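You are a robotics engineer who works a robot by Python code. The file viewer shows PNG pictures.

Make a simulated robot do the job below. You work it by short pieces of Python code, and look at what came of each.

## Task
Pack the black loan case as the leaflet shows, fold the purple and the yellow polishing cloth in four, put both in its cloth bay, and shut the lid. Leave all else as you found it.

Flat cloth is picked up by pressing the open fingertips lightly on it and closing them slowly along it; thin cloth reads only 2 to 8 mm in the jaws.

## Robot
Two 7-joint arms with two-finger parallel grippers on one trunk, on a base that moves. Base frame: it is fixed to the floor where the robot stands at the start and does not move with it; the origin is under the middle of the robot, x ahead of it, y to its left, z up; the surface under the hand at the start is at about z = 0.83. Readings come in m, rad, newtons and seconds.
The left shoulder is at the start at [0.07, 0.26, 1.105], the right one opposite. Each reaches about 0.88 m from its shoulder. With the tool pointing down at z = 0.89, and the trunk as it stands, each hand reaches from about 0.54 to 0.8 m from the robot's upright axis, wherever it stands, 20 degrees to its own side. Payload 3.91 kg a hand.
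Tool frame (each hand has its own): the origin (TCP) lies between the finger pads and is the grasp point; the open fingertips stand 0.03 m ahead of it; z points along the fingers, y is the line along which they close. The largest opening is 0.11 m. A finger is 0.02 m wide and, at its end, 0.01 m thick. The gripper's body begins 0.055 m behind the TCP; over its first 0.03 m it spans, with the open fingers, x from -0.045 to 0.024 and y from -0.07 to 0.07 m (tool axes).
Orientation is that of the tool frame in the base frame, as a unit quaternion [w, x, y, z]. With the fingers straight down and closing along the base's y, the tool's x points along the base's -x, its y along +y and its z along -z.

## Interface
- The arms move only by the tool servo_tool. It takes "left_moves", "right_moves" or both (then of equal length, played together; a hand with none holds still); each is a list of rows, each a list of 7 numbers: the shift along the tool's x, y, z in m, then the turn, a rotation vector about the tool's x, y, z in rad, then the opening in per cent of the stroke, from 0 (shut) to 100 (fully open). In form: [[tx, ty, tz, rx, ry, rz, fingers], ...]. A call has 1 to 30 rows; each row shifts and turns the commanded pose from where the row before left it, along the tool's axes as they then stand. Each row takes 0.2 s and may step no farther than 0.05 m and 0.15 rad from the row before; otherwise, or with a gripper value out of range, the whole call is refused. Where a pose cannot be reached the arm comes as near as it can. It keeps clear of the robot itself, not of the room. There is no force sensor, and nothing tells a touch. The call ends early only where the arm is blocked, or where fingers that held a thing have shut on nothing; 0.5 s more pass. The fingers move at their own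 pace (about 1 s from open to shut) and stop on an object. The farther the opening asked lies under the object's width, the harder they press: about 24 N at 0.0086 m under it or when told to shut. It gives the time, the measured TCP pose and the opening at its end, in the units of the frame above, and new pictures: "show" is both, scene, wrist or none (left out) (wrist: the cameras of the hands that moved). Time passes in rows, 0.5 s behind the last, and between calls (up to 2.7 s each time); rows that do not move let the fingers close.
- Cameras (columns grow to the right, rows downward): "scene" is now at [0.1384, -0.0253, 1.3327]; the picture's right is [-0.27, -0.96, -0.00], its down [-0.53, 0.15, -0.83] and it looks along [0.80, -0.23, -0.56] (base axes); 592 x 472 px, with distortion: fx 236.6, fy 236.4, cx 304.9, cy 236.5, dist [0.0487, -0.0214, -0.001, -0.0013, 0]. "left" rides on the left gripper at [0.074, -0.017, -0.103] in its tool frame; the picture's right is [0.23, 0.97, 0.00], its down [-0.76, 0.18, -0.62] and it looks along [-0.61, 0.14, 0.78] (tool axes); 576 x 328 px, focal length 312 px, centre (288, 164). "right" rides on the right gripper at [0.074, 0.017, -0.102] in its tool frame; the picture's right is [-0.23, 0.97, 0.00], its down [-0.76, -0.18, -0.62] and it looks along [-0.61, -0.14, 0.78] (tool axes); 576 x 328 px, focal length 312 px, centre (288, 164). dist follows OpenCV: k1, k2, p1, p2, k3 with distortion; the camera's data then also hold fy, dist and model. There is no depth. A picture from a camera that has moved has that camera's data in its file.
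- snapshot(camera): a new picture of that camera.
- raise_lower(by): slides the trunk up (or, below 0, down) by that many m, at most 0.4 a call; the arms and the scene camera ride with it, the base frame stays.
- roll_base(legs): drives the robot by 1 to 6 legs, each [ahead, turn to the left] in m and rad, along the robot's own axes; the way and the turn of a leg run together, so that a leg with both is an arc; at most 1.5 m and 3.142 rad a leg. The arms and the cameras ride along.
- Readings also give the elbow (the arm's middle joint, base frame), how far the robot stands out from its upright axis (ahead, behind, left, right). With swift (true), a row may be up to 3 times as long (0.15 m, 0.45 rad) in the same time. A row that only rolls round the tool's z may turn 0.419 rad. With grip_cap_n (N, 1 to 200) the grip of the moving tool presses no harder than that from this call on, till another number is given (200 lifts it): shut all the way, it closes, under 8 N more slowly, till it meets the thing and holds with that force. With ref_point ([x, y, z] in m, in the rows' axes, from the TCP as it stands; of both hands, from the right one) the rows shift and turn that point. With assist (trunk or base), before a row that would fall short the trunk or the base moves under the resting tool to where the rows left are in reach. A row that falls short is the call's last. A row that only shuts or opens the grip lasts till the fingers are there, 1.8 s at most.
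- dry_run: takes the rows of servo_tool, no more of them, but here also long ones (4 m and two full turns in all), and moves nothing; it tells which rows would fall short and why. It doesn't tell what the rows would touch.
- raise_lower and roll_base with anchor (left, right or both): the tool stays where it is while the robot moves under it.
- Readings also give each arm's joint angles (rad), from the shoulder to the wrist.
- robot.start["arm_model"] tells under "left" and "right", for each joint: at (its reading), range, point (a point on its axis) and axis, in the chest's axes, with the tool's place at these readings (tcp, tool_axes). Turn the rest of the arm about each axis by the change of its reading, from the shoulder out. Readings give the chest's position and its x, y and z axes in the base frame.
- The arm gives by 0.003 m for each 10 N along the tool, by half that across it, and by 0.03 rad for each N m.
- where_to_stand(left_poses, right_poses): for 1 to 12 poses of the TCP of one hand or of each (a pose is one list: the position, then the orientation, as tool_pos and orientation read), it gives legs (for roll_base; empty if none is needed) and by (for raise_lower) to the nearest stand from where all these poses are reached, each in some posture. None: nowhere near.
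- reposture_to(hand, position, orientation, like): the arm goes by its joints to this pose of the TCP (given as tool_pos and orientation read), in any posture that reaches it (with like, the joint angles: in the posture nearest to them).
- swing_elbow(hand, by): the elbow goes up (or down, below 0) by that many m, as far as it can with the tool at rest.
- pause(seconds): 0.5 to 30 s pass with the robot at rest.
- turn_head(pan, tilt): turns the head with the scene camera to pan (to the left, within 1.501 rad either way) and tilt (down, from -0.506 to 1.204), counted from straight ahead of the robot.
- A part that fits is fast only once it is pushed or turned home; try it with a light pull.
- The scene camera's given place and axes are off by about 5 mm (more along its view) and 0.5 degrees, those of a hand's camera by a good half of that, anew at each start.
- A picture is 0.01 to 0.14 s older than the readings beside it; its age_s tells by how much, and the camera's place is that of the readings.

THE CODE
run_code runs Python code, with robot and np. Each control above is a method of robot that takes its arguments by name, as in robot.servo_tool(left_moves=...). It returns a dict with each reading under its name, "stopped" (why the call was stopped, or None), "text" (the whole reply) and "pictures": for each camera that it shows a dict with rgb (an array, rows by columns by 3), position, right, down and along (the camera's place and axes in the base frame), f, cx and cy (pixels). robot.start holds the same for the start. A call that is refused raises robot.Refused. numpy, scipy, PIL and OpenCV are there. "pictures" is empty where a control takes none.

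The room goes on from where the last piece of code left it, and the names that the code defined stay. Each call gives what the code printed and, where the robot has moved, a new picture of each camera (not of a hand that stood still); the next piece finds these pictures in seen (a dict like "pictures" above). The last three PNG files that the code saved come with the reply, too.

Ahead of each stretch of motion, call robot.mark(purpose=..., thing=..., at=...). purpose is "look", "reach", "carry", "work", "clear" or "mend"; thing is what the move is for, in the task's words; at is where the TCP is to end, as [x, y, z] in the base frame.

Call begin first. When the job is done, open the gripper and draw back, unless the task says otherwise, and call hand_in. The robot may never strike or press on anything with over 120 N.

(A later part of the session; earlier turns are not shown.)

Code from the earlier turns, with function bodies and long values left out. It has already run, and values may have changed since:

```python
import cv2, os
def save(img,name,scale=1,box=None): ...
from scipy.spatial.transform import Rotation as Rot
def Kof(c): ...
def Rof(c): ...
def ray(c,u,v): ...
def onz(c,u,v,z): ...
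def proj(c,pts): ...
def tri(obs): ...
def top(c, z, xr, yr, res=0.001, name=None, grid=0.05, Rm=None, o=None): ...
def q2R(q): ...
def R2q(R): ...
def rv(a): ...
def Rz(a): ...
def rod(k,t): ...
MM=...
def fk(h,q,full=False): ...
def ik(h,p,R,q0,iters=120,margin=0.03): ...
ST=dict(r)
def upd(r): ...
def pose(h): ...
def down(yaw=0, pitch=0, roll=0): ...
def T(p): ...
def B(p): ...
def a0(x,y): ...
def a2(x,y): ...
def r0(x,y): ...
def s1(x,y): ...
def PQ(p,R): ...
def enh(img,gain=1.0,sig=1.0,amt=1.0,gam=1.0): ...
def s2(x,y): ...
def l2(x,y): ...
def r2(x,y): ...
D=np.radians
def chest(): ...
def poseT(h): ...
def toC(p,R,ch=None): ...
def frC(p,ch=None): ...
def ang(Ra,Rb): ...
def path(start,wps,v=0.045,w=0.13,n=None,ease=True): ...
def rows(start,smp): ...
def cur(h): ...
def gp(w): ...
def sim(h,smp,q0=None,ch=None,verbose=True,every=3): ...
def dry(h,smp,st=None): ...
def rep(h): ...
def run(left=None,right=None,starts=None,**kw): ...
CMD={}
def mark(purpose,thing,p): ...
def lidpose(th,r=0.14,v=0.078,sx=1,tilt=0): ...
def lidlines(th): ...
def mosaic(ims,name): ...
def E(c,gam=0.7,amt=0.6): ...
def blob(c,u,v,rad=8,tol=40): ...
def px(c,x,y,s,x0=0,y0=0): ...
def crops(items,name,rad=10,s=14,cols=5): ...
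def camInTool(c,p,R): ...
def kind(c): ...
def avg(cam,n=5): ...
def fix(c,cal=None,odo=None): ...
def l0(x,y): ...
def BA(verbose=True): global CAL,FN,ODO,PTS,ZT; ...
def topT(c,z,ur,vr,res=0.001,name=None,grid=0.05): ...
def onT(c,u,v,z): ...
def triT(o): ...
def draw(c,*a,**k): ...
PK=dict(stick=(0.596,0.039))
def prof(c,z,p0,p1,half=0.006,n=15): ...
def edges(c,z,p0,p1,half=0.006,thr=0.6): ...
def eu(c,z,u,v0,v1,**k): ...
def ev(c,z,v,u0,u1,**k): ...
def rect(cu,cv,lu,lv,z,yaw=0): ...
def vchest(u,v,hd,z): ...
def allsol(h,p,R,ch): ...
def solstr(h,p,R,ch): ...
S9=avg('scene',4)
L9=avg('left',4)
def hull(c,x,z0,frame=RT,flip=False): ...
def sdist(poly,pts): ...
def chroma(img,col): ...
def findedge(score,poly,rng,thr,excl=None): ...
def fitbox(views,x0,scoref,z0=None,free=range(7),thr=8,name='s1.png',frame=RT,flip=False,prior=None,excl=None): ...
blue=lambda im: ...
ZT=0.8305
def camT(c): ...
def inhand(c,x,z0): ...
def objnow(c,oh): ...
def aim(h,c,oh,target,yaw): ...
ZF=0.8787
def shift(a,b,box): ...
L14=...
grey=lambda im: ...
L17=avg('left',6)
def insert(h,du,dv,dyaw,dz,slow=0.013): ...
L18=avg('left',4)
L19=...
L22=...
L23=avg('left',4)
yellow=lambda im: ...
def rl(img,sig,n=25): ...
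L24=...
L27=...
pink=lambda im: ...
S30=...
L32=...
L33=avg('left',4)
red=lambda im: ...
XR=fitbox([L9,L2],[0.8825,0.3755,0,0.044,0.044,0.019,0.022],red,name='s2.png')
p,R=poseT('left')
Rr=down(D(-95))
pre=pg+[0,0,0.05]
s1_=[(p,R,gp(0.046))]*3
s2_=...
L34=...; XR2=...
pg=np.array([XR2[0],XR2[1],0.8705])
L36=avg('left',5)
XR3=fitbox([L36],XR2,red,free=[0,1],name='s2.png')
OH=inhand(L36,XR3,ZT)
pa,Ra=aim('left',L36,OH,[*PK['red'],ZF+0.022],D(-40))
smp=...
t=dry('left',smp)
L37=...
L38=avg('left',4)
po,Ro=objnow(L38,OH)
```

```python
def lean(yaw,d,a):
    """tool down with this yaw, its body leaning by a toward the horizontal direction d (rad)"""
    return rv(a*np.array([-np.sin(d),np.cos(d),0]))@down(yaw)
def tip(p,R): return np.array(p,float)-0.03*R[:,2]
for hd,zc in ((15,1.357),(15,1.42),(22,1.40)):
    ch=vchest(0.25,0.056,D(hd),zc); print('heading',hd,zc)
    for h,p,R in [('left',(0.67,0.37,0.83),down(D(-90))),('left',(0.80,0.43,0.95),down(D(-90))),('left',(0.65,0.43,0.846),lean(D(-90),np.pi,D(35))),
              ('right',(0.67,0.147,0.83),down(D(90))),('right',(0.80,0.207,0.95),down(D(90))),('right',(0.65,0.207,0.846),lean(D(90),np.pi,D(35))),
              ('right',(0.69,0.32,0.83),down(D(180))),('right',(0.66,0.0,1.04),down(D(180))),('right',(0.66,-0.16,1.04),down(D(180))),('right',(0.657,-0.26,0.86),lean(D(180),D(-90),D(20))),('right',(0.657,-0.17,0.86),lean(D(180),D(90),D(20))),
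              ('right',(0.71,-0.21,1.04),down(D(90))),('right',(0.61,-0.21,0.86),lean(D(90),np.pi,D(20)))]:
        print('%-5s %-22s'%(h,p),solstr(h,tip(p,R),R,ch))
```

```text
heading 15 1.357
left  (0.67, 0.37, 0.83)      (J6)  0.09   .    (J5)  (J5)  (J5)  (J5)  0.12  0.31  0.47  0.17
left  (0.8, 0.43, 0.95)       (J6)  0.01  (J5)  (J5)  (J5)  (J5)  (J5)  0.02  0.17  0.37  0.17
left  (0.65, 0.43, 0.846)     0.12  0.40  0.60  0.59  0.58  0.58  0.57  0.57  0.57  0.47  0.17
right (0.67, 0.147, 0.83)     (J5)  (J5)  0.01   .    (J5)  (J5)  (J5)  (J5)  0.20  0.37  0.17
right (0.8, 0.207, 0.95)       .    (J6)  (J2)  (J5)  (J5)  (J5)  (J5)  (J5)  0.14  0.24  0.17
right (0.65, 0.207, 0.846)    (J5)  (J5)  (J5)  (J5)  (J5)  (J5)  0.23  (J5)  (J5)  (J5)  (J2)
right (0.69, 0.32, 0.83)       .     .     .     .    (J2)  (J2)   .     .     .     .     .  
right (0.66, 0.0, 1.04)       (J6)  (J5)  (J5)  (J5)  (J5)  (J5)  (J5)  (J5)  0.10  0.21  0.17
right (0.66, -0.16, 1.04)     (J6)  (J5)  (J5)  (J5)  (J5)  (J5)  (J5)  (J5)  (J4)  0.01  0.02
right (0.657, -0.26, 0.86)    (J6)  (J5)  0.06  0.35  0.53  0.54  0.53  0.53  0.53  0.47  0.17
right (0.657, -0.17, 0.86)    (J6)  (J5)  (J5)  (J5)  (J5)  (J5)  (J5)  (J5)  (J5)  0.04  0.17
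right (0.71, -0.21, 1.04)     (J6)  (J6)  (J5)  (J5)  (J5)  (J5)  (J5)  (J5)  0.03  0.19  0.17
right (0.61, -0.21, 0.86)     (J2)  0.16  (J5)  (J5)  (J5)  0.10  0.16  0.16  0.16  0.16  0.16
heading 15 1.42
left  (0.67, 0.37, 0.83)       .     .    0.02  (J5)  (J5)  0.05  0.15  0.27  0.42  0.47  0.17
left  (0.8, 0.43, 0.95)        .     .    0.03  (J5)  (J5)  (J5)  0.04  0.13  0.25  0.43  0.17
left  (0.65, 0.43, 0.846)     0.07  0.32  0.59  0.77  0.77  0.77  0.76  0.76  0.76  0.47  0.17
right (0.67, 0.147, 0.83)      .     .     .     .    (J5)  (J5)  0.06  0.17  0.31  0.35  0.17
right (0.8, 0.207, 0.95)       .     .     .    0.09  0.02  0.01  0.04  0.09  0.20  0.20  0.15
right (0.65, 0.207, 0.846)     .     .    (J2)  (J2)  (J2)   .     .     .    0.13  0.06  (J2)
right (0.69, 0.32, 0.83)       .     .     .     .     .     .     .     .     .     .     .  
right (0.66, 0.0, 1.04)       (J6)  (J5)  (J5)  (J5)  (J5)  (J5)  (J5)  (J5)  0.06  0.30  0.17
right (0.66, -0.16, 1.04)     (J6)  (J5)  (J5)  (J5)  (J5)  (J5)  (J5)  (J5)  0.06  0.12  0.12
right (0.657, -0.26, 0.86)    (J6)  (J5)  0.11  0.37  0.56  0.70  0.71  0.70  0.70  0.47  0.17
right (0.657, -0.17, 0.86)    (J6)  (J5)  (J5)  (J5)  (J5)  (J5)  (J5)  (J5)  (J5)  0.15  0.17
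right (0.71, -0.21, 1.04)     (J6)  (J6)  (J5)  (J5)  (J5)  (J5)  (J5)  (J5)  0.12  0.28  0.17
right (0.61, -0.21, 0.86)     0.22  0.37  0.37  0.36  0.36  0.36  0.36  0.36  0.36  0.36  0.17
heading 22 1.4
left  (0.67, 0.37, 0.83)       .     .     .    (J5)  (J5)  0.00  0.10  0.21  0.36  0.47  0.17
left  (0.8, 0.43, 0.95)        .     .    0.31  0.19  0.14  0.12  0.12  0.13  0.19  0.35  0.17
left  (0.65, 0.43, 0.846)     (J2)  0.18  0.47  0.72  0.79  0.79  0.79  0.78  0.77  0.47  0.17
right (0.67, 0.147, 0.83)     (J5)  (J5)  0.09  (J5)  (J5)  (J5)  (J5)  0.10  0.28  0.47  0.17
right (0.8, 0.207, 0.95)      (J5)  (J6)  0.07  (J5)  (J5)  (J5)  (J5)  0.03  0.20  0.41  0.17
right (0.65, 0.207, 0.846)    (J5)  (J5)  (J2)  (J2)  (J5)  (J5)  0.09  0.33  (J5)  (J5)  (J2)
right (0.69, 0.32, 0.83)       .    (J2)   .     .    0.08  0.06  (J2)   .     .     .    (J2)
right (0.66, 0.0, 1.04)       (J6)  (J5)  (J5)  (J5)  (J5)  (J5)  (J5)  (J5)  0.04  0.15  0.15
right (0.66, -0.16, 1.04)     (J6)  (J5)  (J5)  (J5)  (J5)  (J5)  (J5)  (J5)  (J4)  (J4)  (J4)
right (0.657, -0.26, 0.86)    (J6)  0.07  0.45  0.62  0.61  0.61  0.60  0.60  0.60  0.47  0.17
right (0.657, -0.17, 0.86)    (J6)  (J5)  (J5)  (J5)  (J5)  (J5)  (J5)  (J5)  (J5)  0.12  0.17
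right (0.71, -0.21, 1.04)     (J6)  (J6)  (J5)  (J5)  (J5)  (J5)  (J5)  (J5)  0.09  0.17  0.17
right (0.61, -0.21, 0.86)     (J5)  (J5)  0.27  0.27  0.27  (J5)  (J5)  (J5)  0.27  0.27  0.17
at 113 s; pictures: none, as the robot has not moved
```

```python
def bestmargin(h,p,R,ch,j3s=(-1.5,-1.8,-2.1,-2.35)):
    pc,Rc=toC(p,R,ch); m=MM[h]; best=-1
    for j3 in j3s:
        q=np.array([0.7-0.35*j3,0.3,j3,1.3,0.3*j3,-1.2-0.45*j3,0.]); free=[0,1,3,4,5,6]
        for it in range(40):
            pp,RR,pts,axs=fk(h,q,True); e=np.r_[pc-pp,0.3*Rot.from_matrix(Rc@RR.T).as_rotvec()]
            if np.linalg.norm(e)<5e-4: break
            J=np.r_[np.cross(axs,pp-pts).T,0.3*axs.T][:,free]; dq=J.T@np.linalg.solve(J@J.T+2e-4*np.eye(6),e); dq*=min(1,0.4/np.abs(dq).max()); q[free]+=dq; q[3]=max(q[3],0.15)
        if np.linalg.norm(e)<1e-3:
            q=(q+np.pi)%(2*np.pi)-np.pi; best=max(best,np.minimum(q-m['rng'][:,0],m['rng'][:,1]-q).min())
    return best
K=[('left',(0.67,0.37,0.83),down(D(-90))),('left',(0.62,0.55,0.85),down(D(-90))),('left',(0.62,0.40,1.15),down(D(-90),D(30))),('left',(0.60,0.40,0.846),lean(D(-90),np.pi,D(15))),
   ('right',(0.67,0.147,0.83),down(D(90))),('right',(0.78,0.20,0.95),down(D(90))),('right',(0.62,0.19,0.846),lean(D(90),np.pi,D(15))),
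   ('right',(0.67,0.30,0.83),down(D(180))),('right',(0.70,0.36,0.83),down(D(180))),('right',(0.66,0.0,1.03),down(D(180))),('right',(0.68,-0.16,1.0),down(D(180))),('right',(0.657,-0.26,0.86),lean(D(180),D(-90),D(15))),('right',(0.71,-0.21,0.98),down(D(90))),('right',(0.61,-0.21,0.86),lean(D(90),np.pi,D(15)))]
for u,v,hd,zc in ((0.25,0.056,25,1.42),(0.25,0.056,32,1.42),(0.27,0.09,25,1.42),(0.27,0.09,32,1.42),(0.29,0.11,20,1.42),(0.29,0.11,28,1.42),(0.27,0.12,20,1.42),(0.27,0.12,25,1.42),(0.27,0.12,25,1.36)):
    ch=vchest(u,v,D(hd),zc); print(u,v,hd,zc,' '.join('%5.2f'%bestmargin(h,tip(p,R),R,ch) for h,p,R in K))
```

```text
0.25 0.056 25 1.42  0.47  0.47  0.47  0.64  0.47  0.44  0.25  0.17 -1.00  0.16  0.15  0.61  0.31  0.33
0.25 0.056 32 1.42  0.34  0.47  0.47  0.62  0.47  0.45  0.22  0.33 -0.02  0.05  0.08  0.59  0.25  0.32
0.27 0.09 25 1.42  0.47  0.47  0.48  0.59  0.47  0.45  0.22  0.27 -0.04  0.05  0.10  0.62  0.27  0.33
0.27 0.09 32 1.42  0.35  0.47  0.48  0.57  0.47  0.45  0.22  0.37  0.26 -0.05  0.05  0.62  0.23  0.33
0.29 0.11 20 1.42  0.47  0.47  0.38  0.58  0.47  0.44  0.18  0.22 -0.03  0.04  0.10  0.63  0.28  0.33
0.29 0.11 28 1.42  0.41  0.47  0.51  0.55  0.47  0.44  0.22  0.33  0.23 -0.08  0.04  0.62  0.22  0.34
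0.27 0.12 20 1.42  0.47  0.47  0.44  0.56  0.47  0.44  0.22  0.26 -0.01  0.08  0.16  0.69  0.35  0.36
0.27 0.12 25 1.42  0.42  0.47  0.52  0.54  0.47  0.45  0.22  0.31  0.18  0.01  0.12  0.67  0.31  0.36
0.27 0.12 25 1.36  0.45  0.47  0.50  0.47  0.42  0.41  0.22  0.33  0.23 -0.11 -0.02  0.51  0.18  0.17
at 113 s; pictures: none, as the robot has not moved
```

```python
p,R=poseT('left')
mark('clear','red round part',[0.69,-0.04,0.955])
smp=[(p,R,gp(0.049))]*3+path((p,R,gp(0.049)),[(p+[0,0,0.035],R,gp(0.049),0.03),(np.array([0.695,-0.04,0.955]),R,gp(0.049))])
run(left=smp); L39=avg('left',5)
mark('reach','purple polishing cloth',[0.63,0.32,1.018])
r=upd(robot.raise_lower(by=0.063)); print(r['stopped'],ST['trunk travel left (down, up)'])
r=upd(robot.roll_base(legs=[[0,0.82]])); print(r['stopped'],ST['robot x, y, heading']); STAND=3
r=upd(robot.turn_head(pan=0.0,tilt=0.98))
rep('left');rep('right')
S40=avg('scene',5);L40=avg('left',5);R40=avg('right',5)
draw(S40,[],'s0.png',2.5);draw(L39,[],'s1.png',2)
```

```text
left p [ 0.6943 -0.0402  0.9553] z [-0.007 -0.004 -1.   ] x [ 0.707  0.708 -0.008] w 0.0485 q [1.463, 0.129, -1.925, 1.705, -1.213, -0.15, 1.129] elb [0.763 0.168 1.306]
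   err mm [-0.7 -0.2  0.3] deg 0.11
t 115.5 chest z 1.3571
None [-0.929, 0.011]
None [0.2294, -0.1143, -0.208]
left p [0.624  0.3168 1.0179] z [-0.003 -0.007 -1.   ] x [-0.035  0.999 -0.007] w 0.0485 q [1.473, 0.126, -1.939, 1.705, -1.199, -0.14, 1.133] elb [0.519 0.509 1.371]
right p [ 0.7194 -0.139   1.0924] z [-0.004  0.001 -1.   ] x [ 0.454 -0.891 -0.003] w 0.0548 q [1.843, 1.119, -2.248, 2.388, -1.182, -0.22, 1.185] elb [ 0.745 -0.352  1.451]
at 121 s; pictures: scene, right, left, s0.png, s1.png
```

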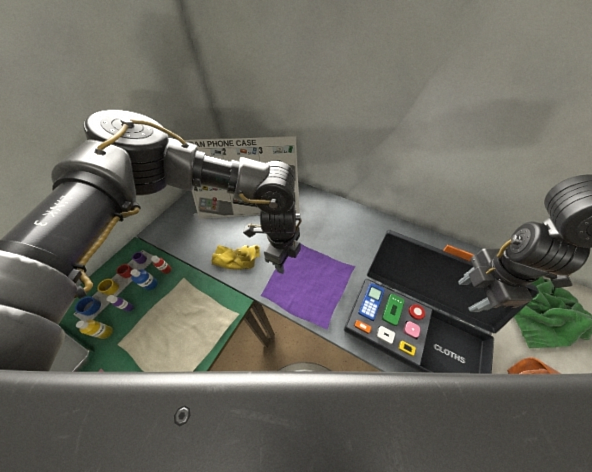

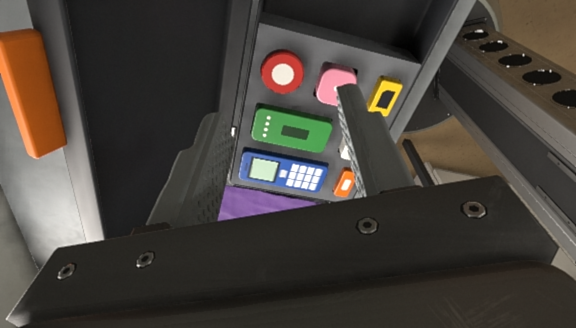

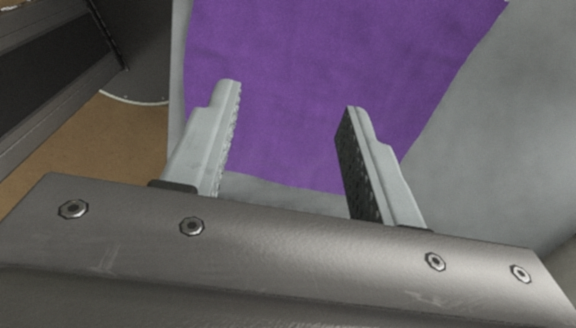

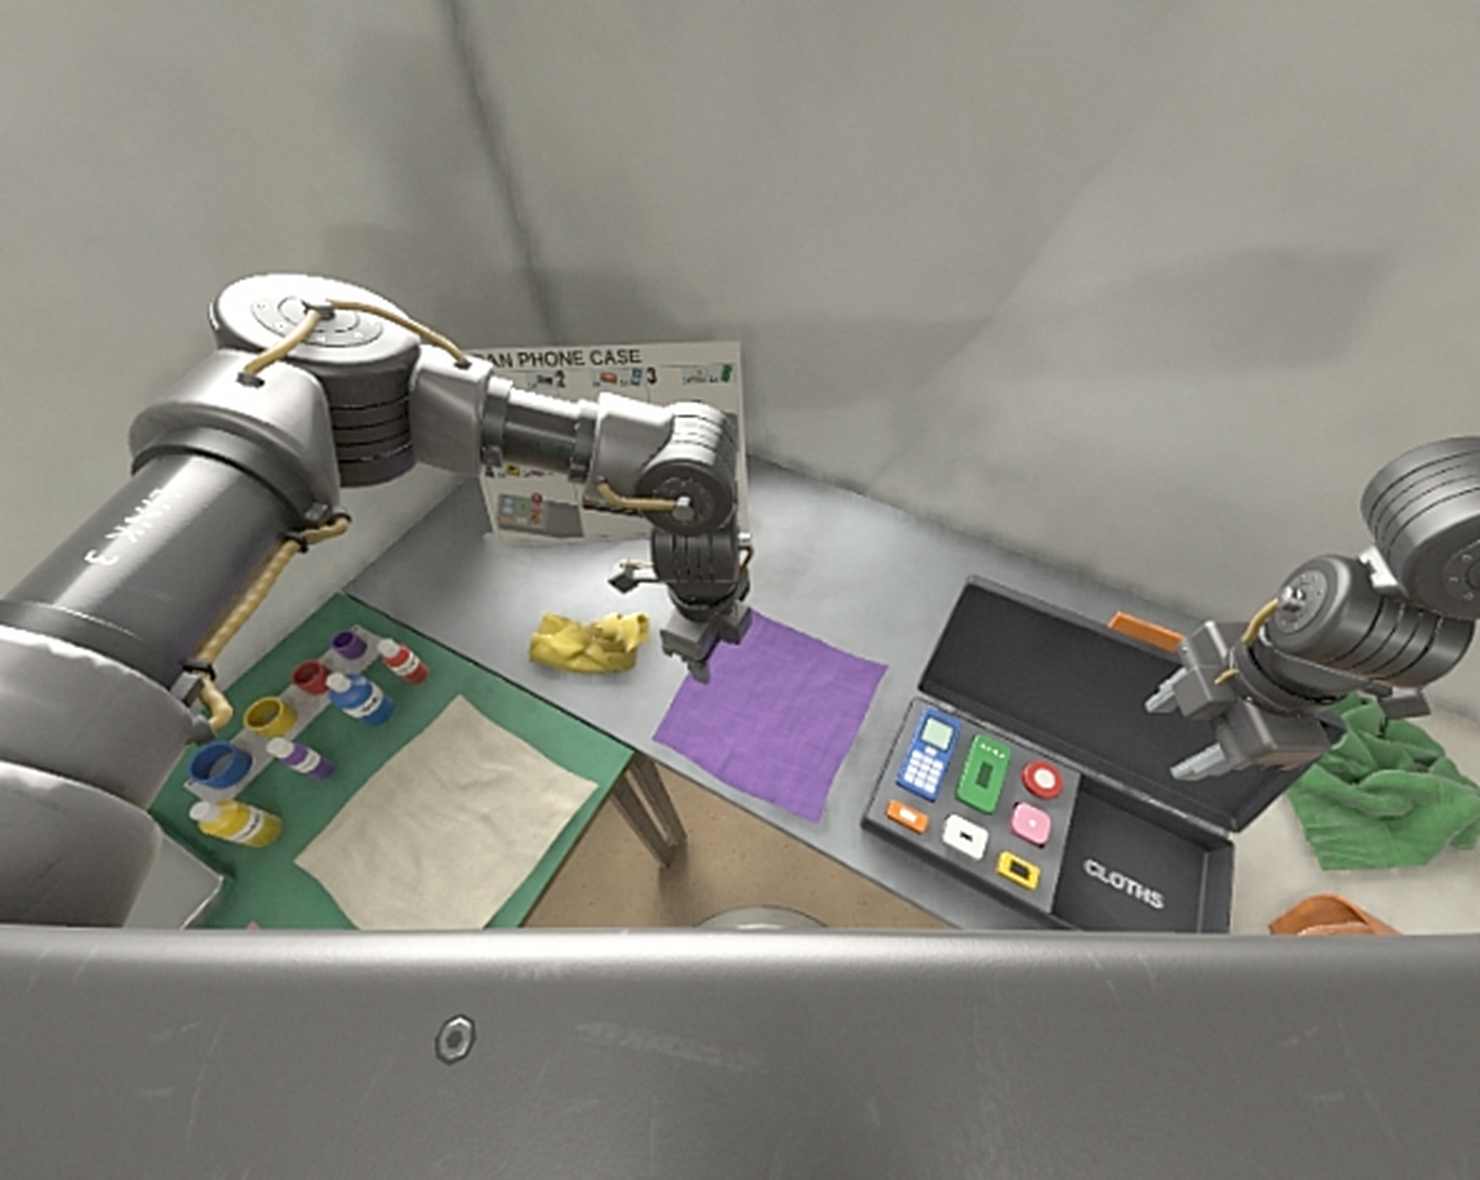

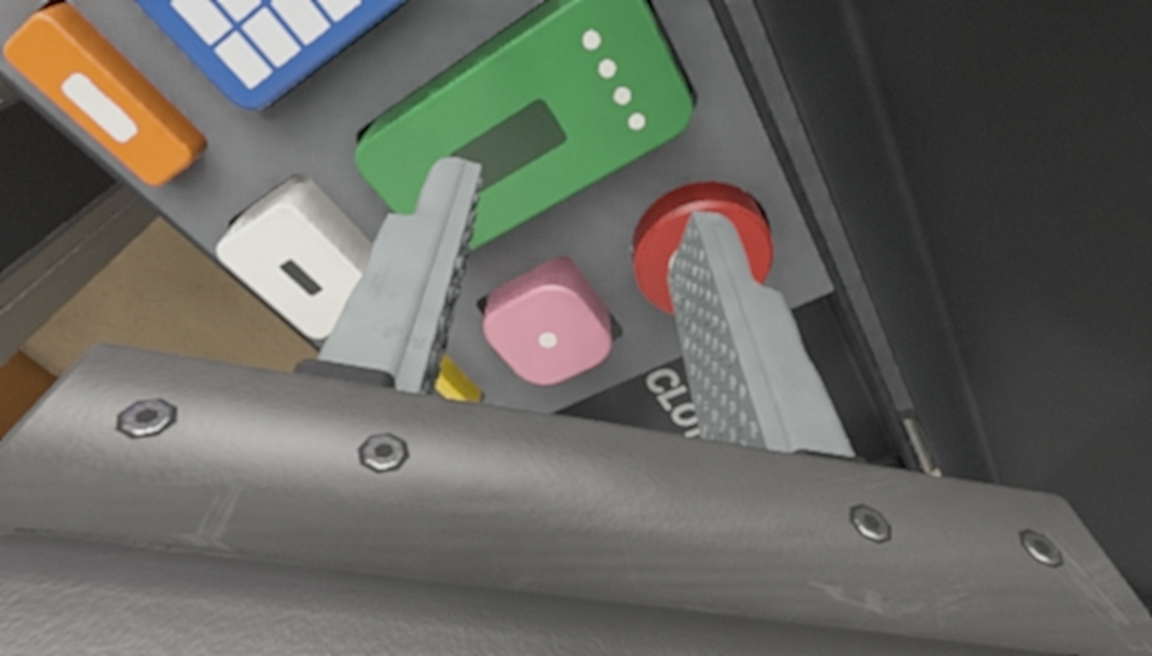

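```python
def seedblob(c,p,rad,tol):
    uv=proj(fix(c),B(p))[0]; return blob(c,uv[0],uv[1],rad,tol)
for n,p,views,rad,tol in [('stick',(0.5918,0.0415,0.887),(L39,L32,L18),26,45),('charger',(0.601,-0.025,0.894),(L39,L27,L32,L19),20,50),('pink',(0.6516,-0.089,0.891),(L39,L34,R40),10,25),('green',(0.681,-0.025,0.892),(L24,R40,L33),34,20),('red',(0.7106,-0.0906,0.890),(R40,L38,S40),30,50)]:
    try: print(n,triT([seedblob(c,p,rad,tol) for c in views]))
    except Exception as e: print(n,e)
print('phone key',triT([seedblob(c,(0.6785,0.041,0.887),22,40) for c in (L22,L23,L14,R40)]))
mosaic([topT(E(c),0.833,(0.50,0.85),(0.08,0.44),0.0006,None,0.02) for c in (S40,L40)],'t0.png')
purple=lambda im: chroma(im,(125,70,160))
```

```text
stick (array([0.5934, 0.0408, 0.8901]), [array([ 0.1, -0.6]), array([-0.2,  0.2]), array([0.5, 0.3])])
charger (array([ 0.6009, -0.025 ,  0.8948]), [array([ 0.1, -0.6]), array([-0.3,  0.1]), array([0.1, 0.3]), array([0.6, 0.3])])
pink (array([ 0.6514, -0.0894,  0.8917]), [array([ 0.3, -0.8]), array([1.3, 0.5]), array([0.3, 0.5])])
green (array([ 0.6798, -0.0249,  0.8902]), [array([-0.9,  2.3]), array([0.8, 0.3]), array([ 1.1, -5.6])])
red (array([ 0.7099, -0.0911,  0.8896]), [array([ 0.1, -0.4]), array([-0.7,  0.1]), array([-0. , -0.2])])
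phone key (array([0.6792, 0.0415, 0.8884]), [array([ 0.2, -0.5]), array([0.8, 0. ]), array([-0. , -0.3]), array([0.2, 0.4])])
at 121 s; pictures: t0.png
```

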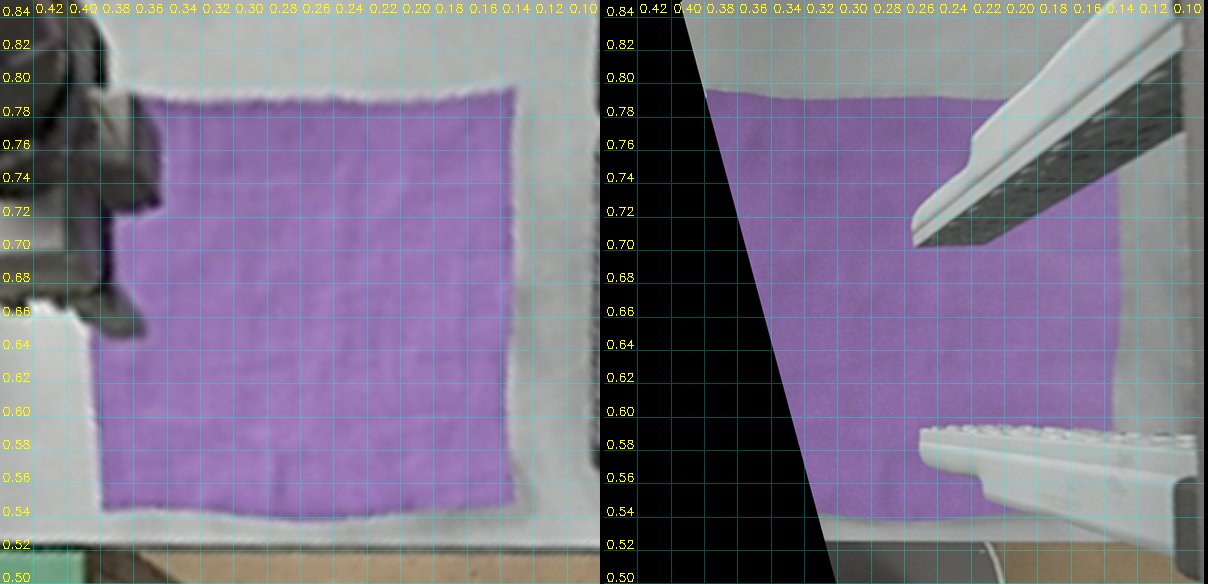

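```python
def cen(c,z):
    im=topT(c,z,(0.575,0.61),(0.02,0.062),0.0001,None,0).astype(float); m=(im[...,2]>0.72*im[...,0])&(im[...,0]>0.8*np.percentile(im[...,0],95))
    n,lab,st,ce=cv2.connectedComponentsWithStats(m.astype(np.uint8)); k=1+np.argmin(np.linalg.norm(ce[1:]-[205,180],axis=1)-st[1:,4]*0.002)
    return np.array([0.61-ce[k][1]*1e-4,0.062-ce[k][0]*1e-4,st[k,2]*1e-4,st[k,3]*1e-4])
for z in (0.886,0.888,0.890):
    print(z,[cen(c,z) for c in (L39,L32,L17,L18)], [camT(c)[0].round(2) for c in (L39,L32,L17,L18)] if z==0.886 else '')
mosaic([topT(E(c),0.888,(0.565,0.62),(0.005,0.08),0.0002,None,0.01) for c in (L39,L32,L17,R40)],'t0.png')
```

```text
0.886 [array([0.5895, 0.0407, 0.0185, 0.0087]), array([0.5902, 0.0435, 0.0185, 0.0087]), array([0.5891, 0.0424, 0.0185, 0.0087]), array([0.5878, 0.043 , 0.0187, 0.009 ])] [array([0.73, 0.02, 1.06]), array([ 0.72, -0.07,  1.04]), array([ 0.72, -0.01,  1.01]), array([ 0.72, -0.01,  0.98])]
0.888 [array([0.5912, 0.0405, 0.0183, 0.0086]), array([0.5918, 0.0421, 0.0182, 0.0086]), array([0.5911, 0.0417, 0.0182, 0.0085]), array([0.5905, 0.0419, 0.0183, 0.0088])] 
0.89 [array([0.5929, 0.0403, 0.0179, 0.0085]), array([0.5934, 0.0406, 0.0179, 0.0084]), array([0.5931, 0.0409, 0.0179, 0.0084]), array([0.5933, 0.0408, 0.0179, 0.0085])]
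at 121 s; pictures: t0.png
```

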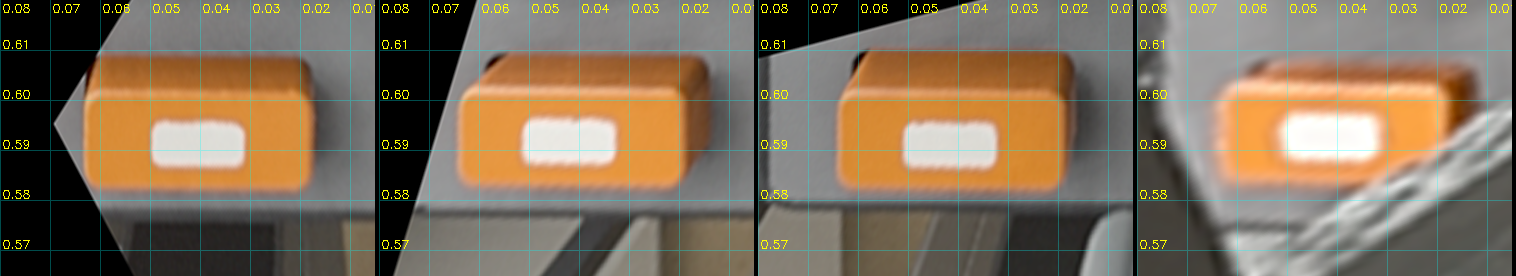

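```python
RL=down(D(-90));RR=down(D(90)); W0=gp(0.046)
pl=np.array([0.669,0.369,0.859]);pr=np.array([0.671,0.148,0.859])
sr=path(cur('right'),[(np.array([0.69,0.03,1.02]),down(D(100)),W0),(pr+[0,0,0.075],RR,W0),(pr+[0,0,0.012],RR,W0,0.035),(pr,RR,W0,0.008)])
sl=path(cur('left'),[(pl+[0,0,0.07],RL,W0,0.02),(pl+[0,0,0.012],RL,W0,0.02),(pl,RL,W0,0.008)],n=len(sr))
t=dry('left',sl),dry('right',sr);print(t,len(sr))
if all('every' in x for x in t):
    mark('reach','purple polishing cloth',pr)
    run(left=sl,right=sr,grip_cap_n=200)
    L41=avg('left',3);R41=avg('right',3)
    mosaic([cv2.resize(E(c)['rgb'][:220,100:480],None,fx=2,fy=2,interpolation=cv2.INTER_CUBIC) for c in (L41,R41)],'s1.png')
```

```text
('every row is in reach', 'every row is in reach') 12
left p [0.6688 0.3688 0.8616] z [ 0.004  0.    -1.   ] x [0.004 1.    0.   ] w 0.0455 q [1.206, 0.03, -2.107, 1.054, -0.925, -0.072, 0.627] elb [0.509 0.466 1.27 ]
   err mm [-0.2 -0.2  2.6] deg 0.35
right p [0.6704 0.1482 0.8612] z [ 0.    -0.004 -1.   ] x [ 0.002 -1.     0.004] w 0.0451 q [1.192, 0.178, -2.122, 1.51, -0.934, -0.335, 1.801] elb [ 0.755 -0.022  1.265]
   err mm [-0.6  0.2  2.2] deg 0.29
t 123.7 chest z 1.4198
at 124 s; pictures: scene, right, left, s1.png
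```

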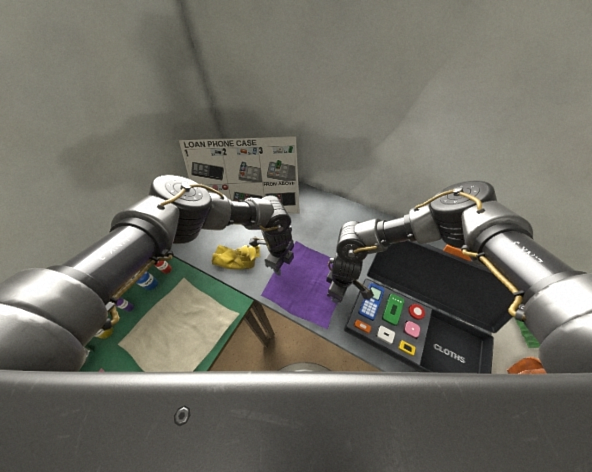

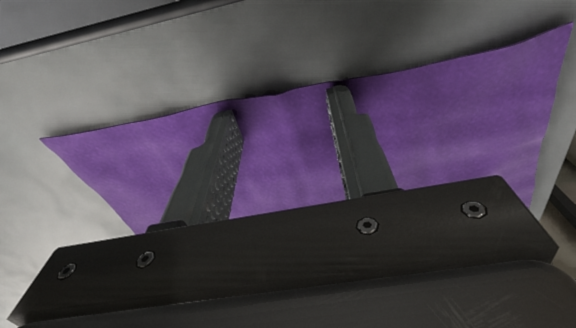

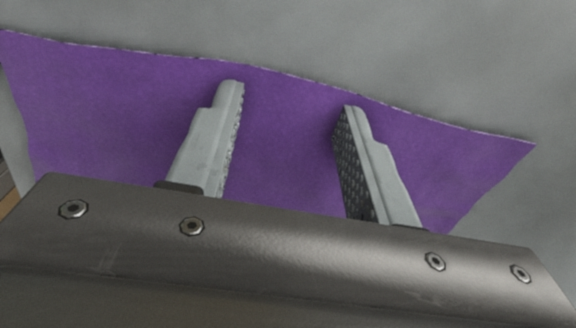

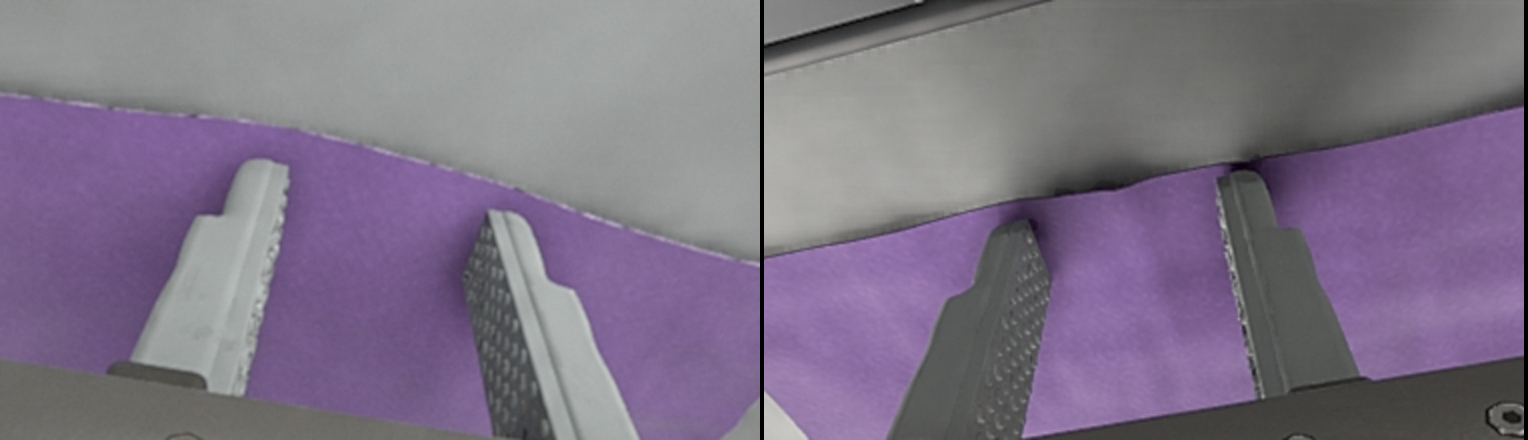

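```python
def hold(h,gs): p,R,_=CMD[h]; return [(p,R,g) for g in gs]
gs=[gp(w) for w in (0.040,0.034,0.028,0.022,0.016,0.008,0)]
mark('work','purple polishing cloth',pr)
run(left=hold('left',gs),right=hold('right',gs),starts=dict(CMD))
def pair(name='s1.png',n=3,box=(0,260,40,540),s=1.5):
    global LL,RRc,SS
    LL=avg('left',n);RRc=avg('right',n);SS=avg('scene',n)
    mosaic([cv2.resize(E(c)['rgb'][box[0]:box[1],box[2]:box[3]],None,fx=s,fy=s,interpolation=cv2.INTER_CUBIC) for c in (LL,RRc)],name)
pair(); draw(SS,[],'s0.png',7,(200,210,400,350))
```

```text
left p [0.6692 0.3686 0.8616] z [ 0.002 -0.001 -1.   ] x [ 0.002  1.    -0.001] w 0.0026 q [1.204, 0.03, -2.105, 1.051, -0.929, -0.07, 0.623] elb [0.51  0.465 1.269]
   err mm [ 0.2 -0.4  2.6] deg 0.17
right p [0.6702 0.1485 0.8614] z [ 0.005 -0.003 -1.   ] x [ 0.002 -1.     0.003] w 0.0085 q [1.19, 0.176, -2.122, 1.515, -0.935, -0.344, 1.805] elb [ 0.755 -0.022  1.265]
   err mm [-0.8  0.5  2.4] deg 0.37
t 131.5 chest z 1.4197
at 132 s; pictures: scene, right, left, s1.png, s0.png
```

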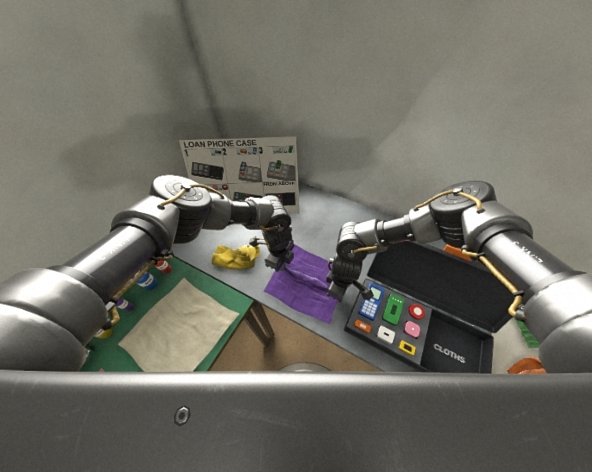

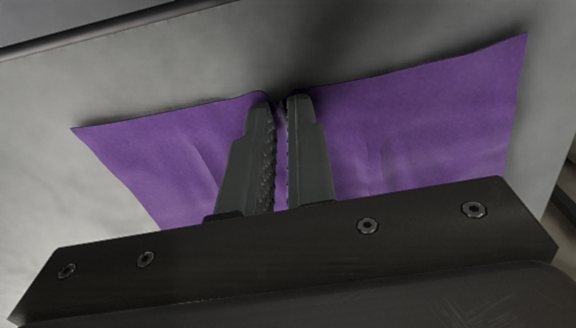

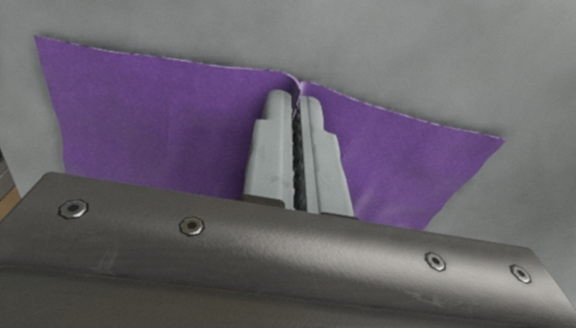

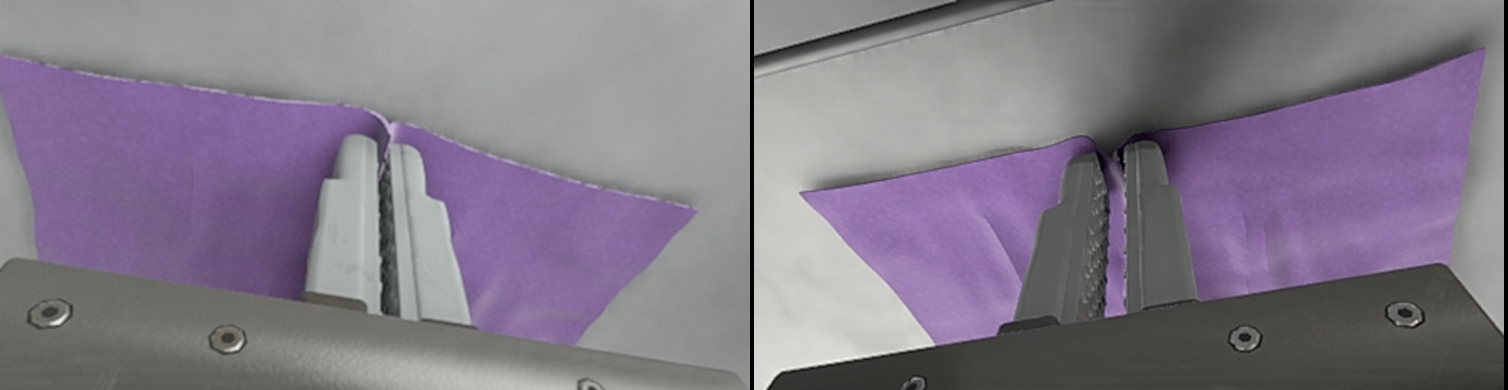

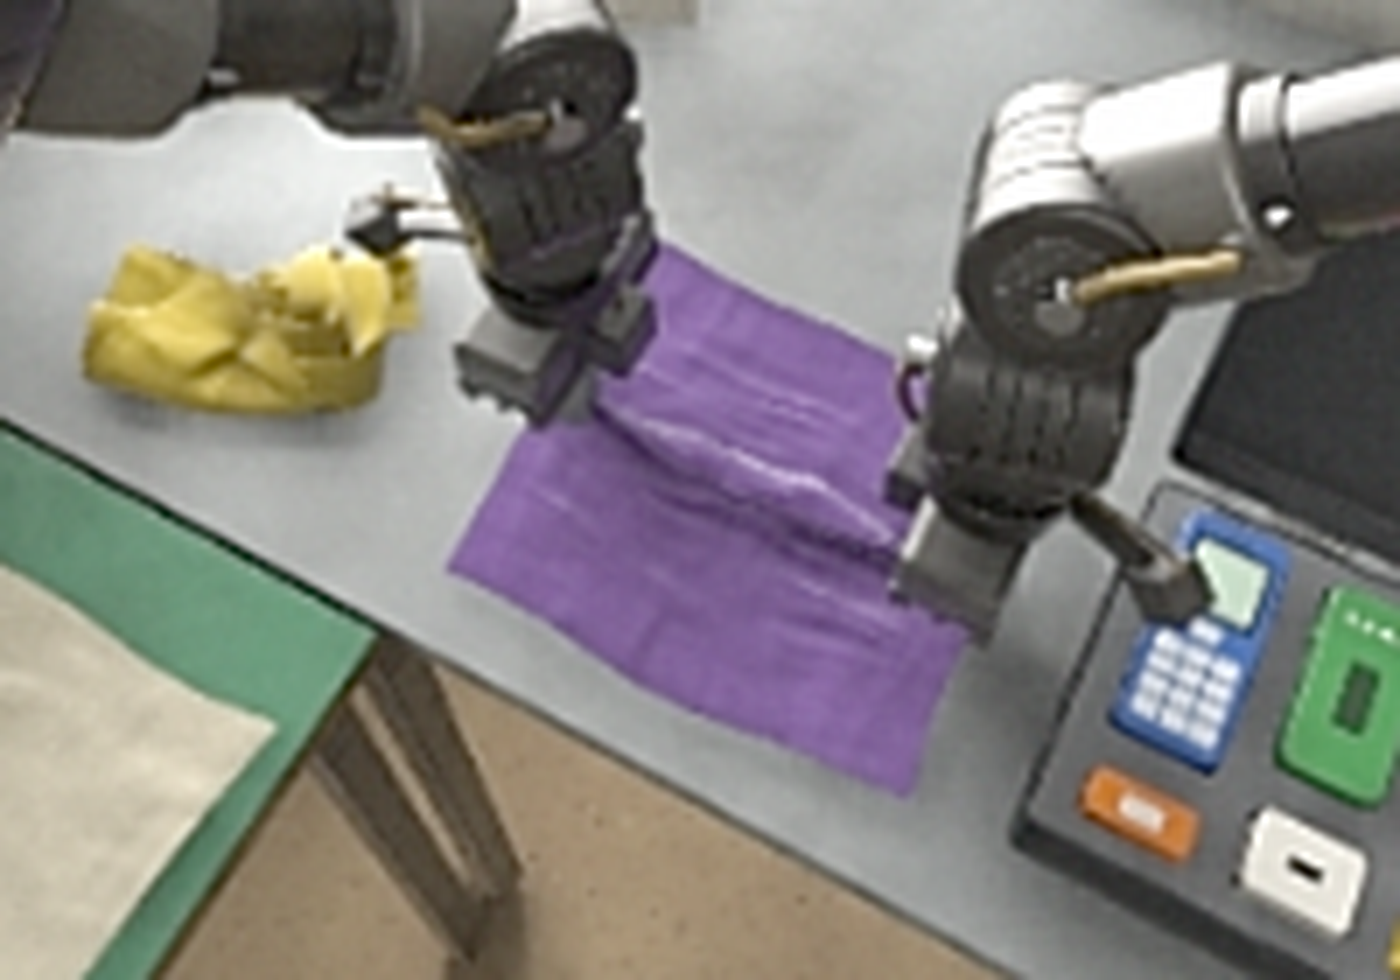

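```python
print('left near/far',onT(LL,34,35,0.832),onT(LL,504,139,0.832),' before far',onT(L41,537,144,0.832))
print('right far/near',onT(RRc,70,128,0.832),onT(RRc,528,32,0.832),' before',onT(R41,39,138,0.832),onT(R41,573,21,0.832))
d1=np.array([0.03,0.01,0.07]); d2=np.array([0.10,0.035,0.138])
sl=path(CMD['left'],[(pl+[0,0,0.012],RL,0,0.012),(pl+d1,RL,0,0.03),(pl+d2,RL,0,0.03)])
sr=path(CMD['right'],[(pr+[0,0,0.012],RR,0,0.012),(pr+d1,RR,0,0.03),(pr+d2,RR,0,0.03)])
mark('work','purple polishing cloth',pr+d2)
run(left=sl,right=sr,starts=dict(CMD))
pair(); draw(SS,[],'s0.png',7,(220,190,420,330))
```

```text
left near/far [0.56   0.3794 0.832 ] [0.7801 0.3769 0.832 ]  before far [0.7988 0.378  0.832 ]
right far/near [0.7769 0.1292 0.832 ] [0.5615 0.1327 0.832 ]  before [0.7959 0.1299 0.832 ] [0.5444 0.1319 0.832 ]
left p [0.769  0.4036 0.9972] z [-0.004 -0.    -1.   ] x [ 0.002  1.    -0.   ] w 0.0022 q [1.433, -0.098, -2.082, 0.754, -1.121, 0.257, 0.469] elb [0.55  0.432 1.353]
   err mm [ 0.  -0.4  0.2] deg 0.29
right p [0.7714 0.1832 0.9965] z [ 0.004 -0.002 -1.   ] x [ 0.002 -1.     0.002] w 0.0026 q [1.478, 0.223, -2.016, 1.494, -1.103, -0.059, 1.749] elb [ 0.787 -0.023  1.371]
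   err mm [ 0.4  0.2 -0.5] deg 0.26
t 133.5 chest z 1.4191
at 134 s; pictures: scene, right, left, s1.png, s0.png
```

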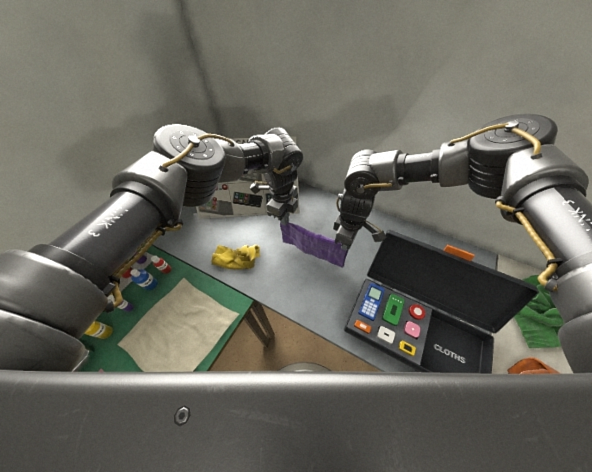

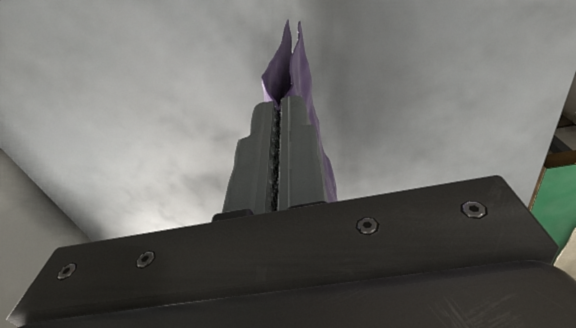

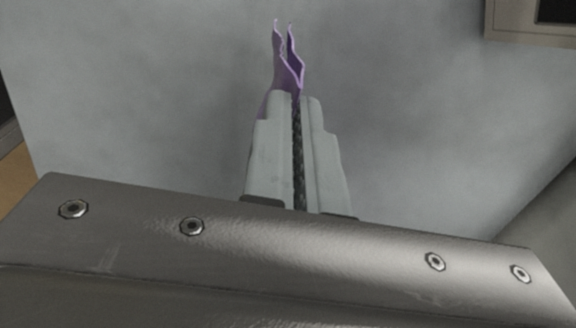

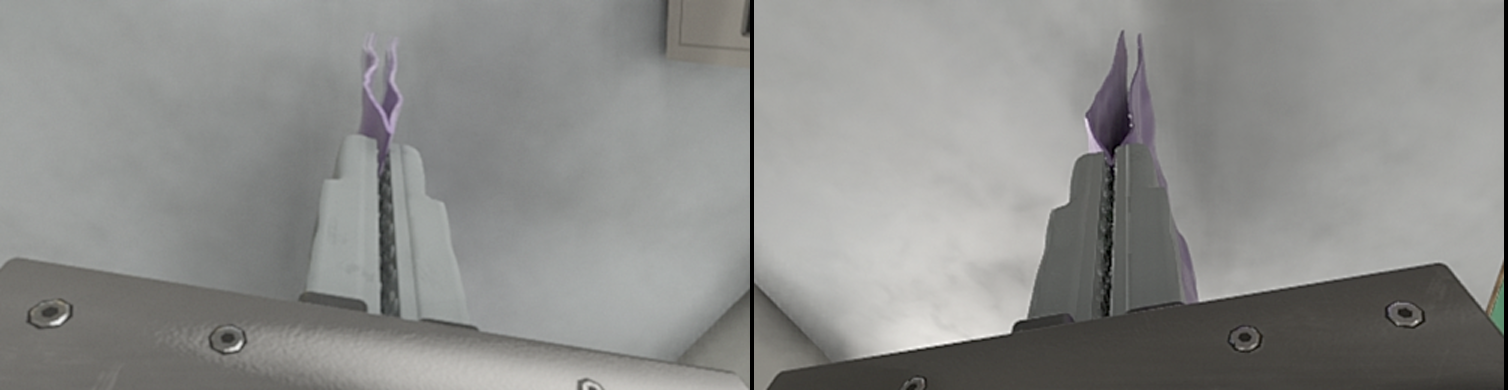

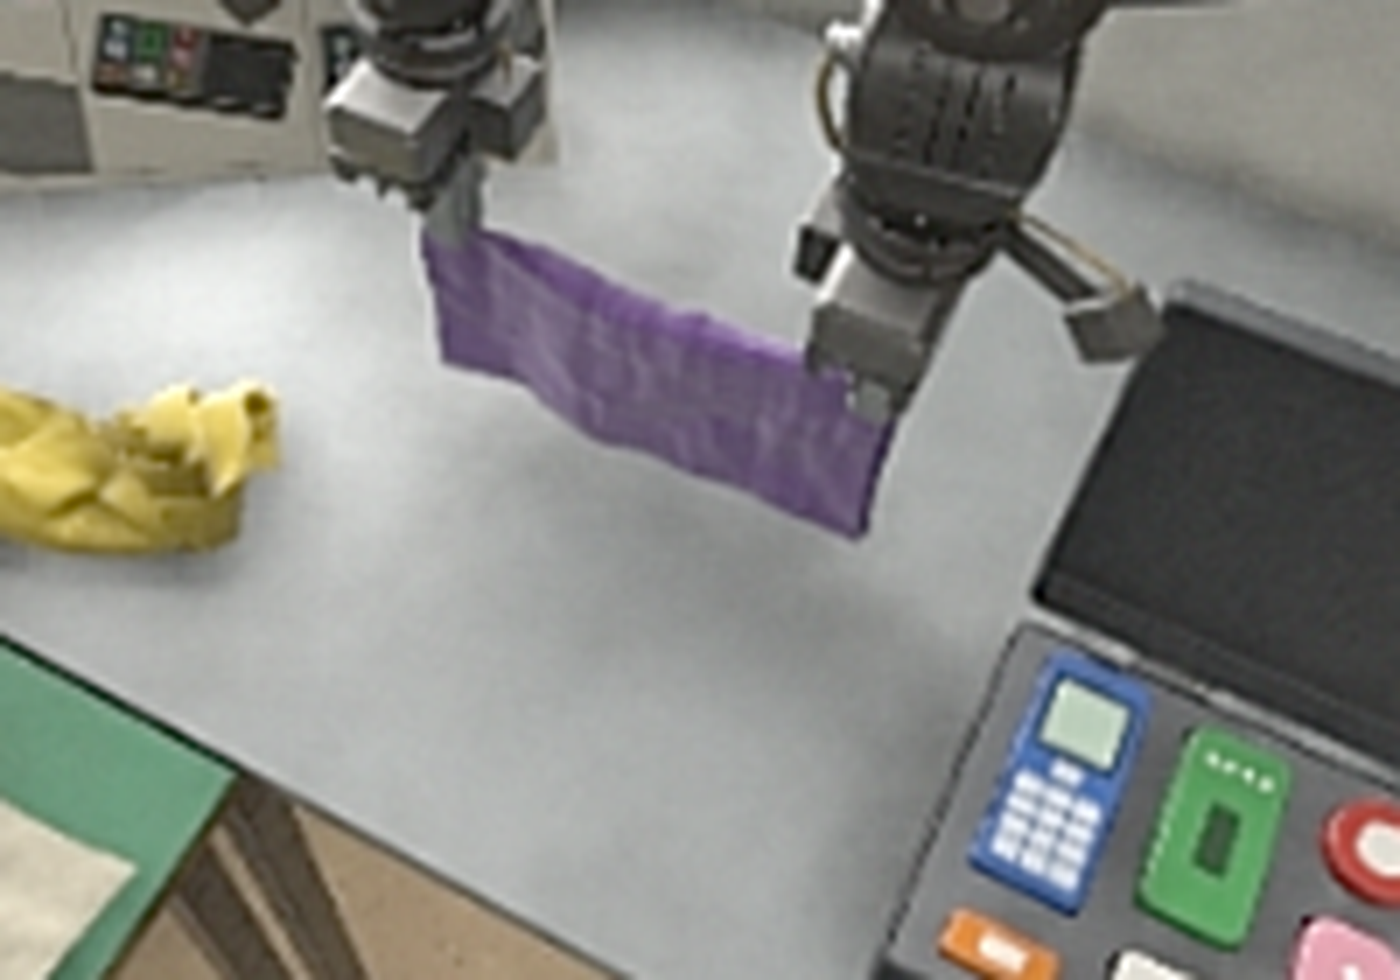

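```python
ZC=0.8314
def laypath(start,yaw,d,prof,g=0):
    """start: fingertip (u,v); d: heading of travel; prof: (distance, tip height, lean deg)"""
    e=np.array([np.cos(d),np.sin(d),0]); out=[]
    for s,h,a in prof:
        R=lean(yaw,d,D(a)); out.append((tip(np.array([start[0],start[1],ZC+h])+s*e,R),R,g))
    return out
def densify(prof,n):
    prof=np.array(prof,float); s=np.r_[0,np.cumsum(np.linalg.norm(np.diff(prof[:,:2],axis=0),axis=1))]; t=np.linspace(0,s[-1],n+1)[1:]
    return np.c_[[np.interp(t,s,prof[:,k]) for k in range(3)]].T
PROF=densify([(0,0.136,0),(0.008,0.119,1),(0.04,0.098,5),(0.075,0.068,10),(0.11,0.038,14),(0.14,0.016,17),(0.157,0.008,18)],14)
sl=laypath((pl+d2)[:2],D(-90),np.pi,PROF); sr=laypath((pr+d2)[:2],D(90),np.pi,PROF)
t=dry('left',sl,CMD['left']),dry('right',sr,CMD['right']);print(t)
if all('every' in x for x in t):
    mark('work','purple polishing cloth',sr[-1][0])
    run(left=sl,right=sr,starts=dict(CMD))
    pair(); draw(SS,[],'s0.png',7,(200,210,400,350))
```

```text
('every row is in reach', 'every row is in reach')
left p [0.6022 0.4044 0.8675] z [ 0.304  0.    -0.953] x [-0.003  1.    -0.   ] w 0.0022 q [1.192, 0.382, -2.149, 1.611, -0.585, -0.567, 0.597] elb [0.432 0.574 1.271]
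   err mm [-0.5  0.4 -0.4] deg 0.33
right p [0.6047 0.1829 0.8677] z [ 0.308 -0.002 -0.952] x [-0.004 -1.     0.001] w 0.0026 q [1.141, -0.122, -2.215, 1.571, -1.211, -0.672, 2.302] elb [0.692 0.071 1.247]
   err mm [-0.  -0.1 -0.2] deg 0.25
t 138.5 chest z 1.4195
at 139 s; pictures: scene, right, left, s1.png, s0.png
```

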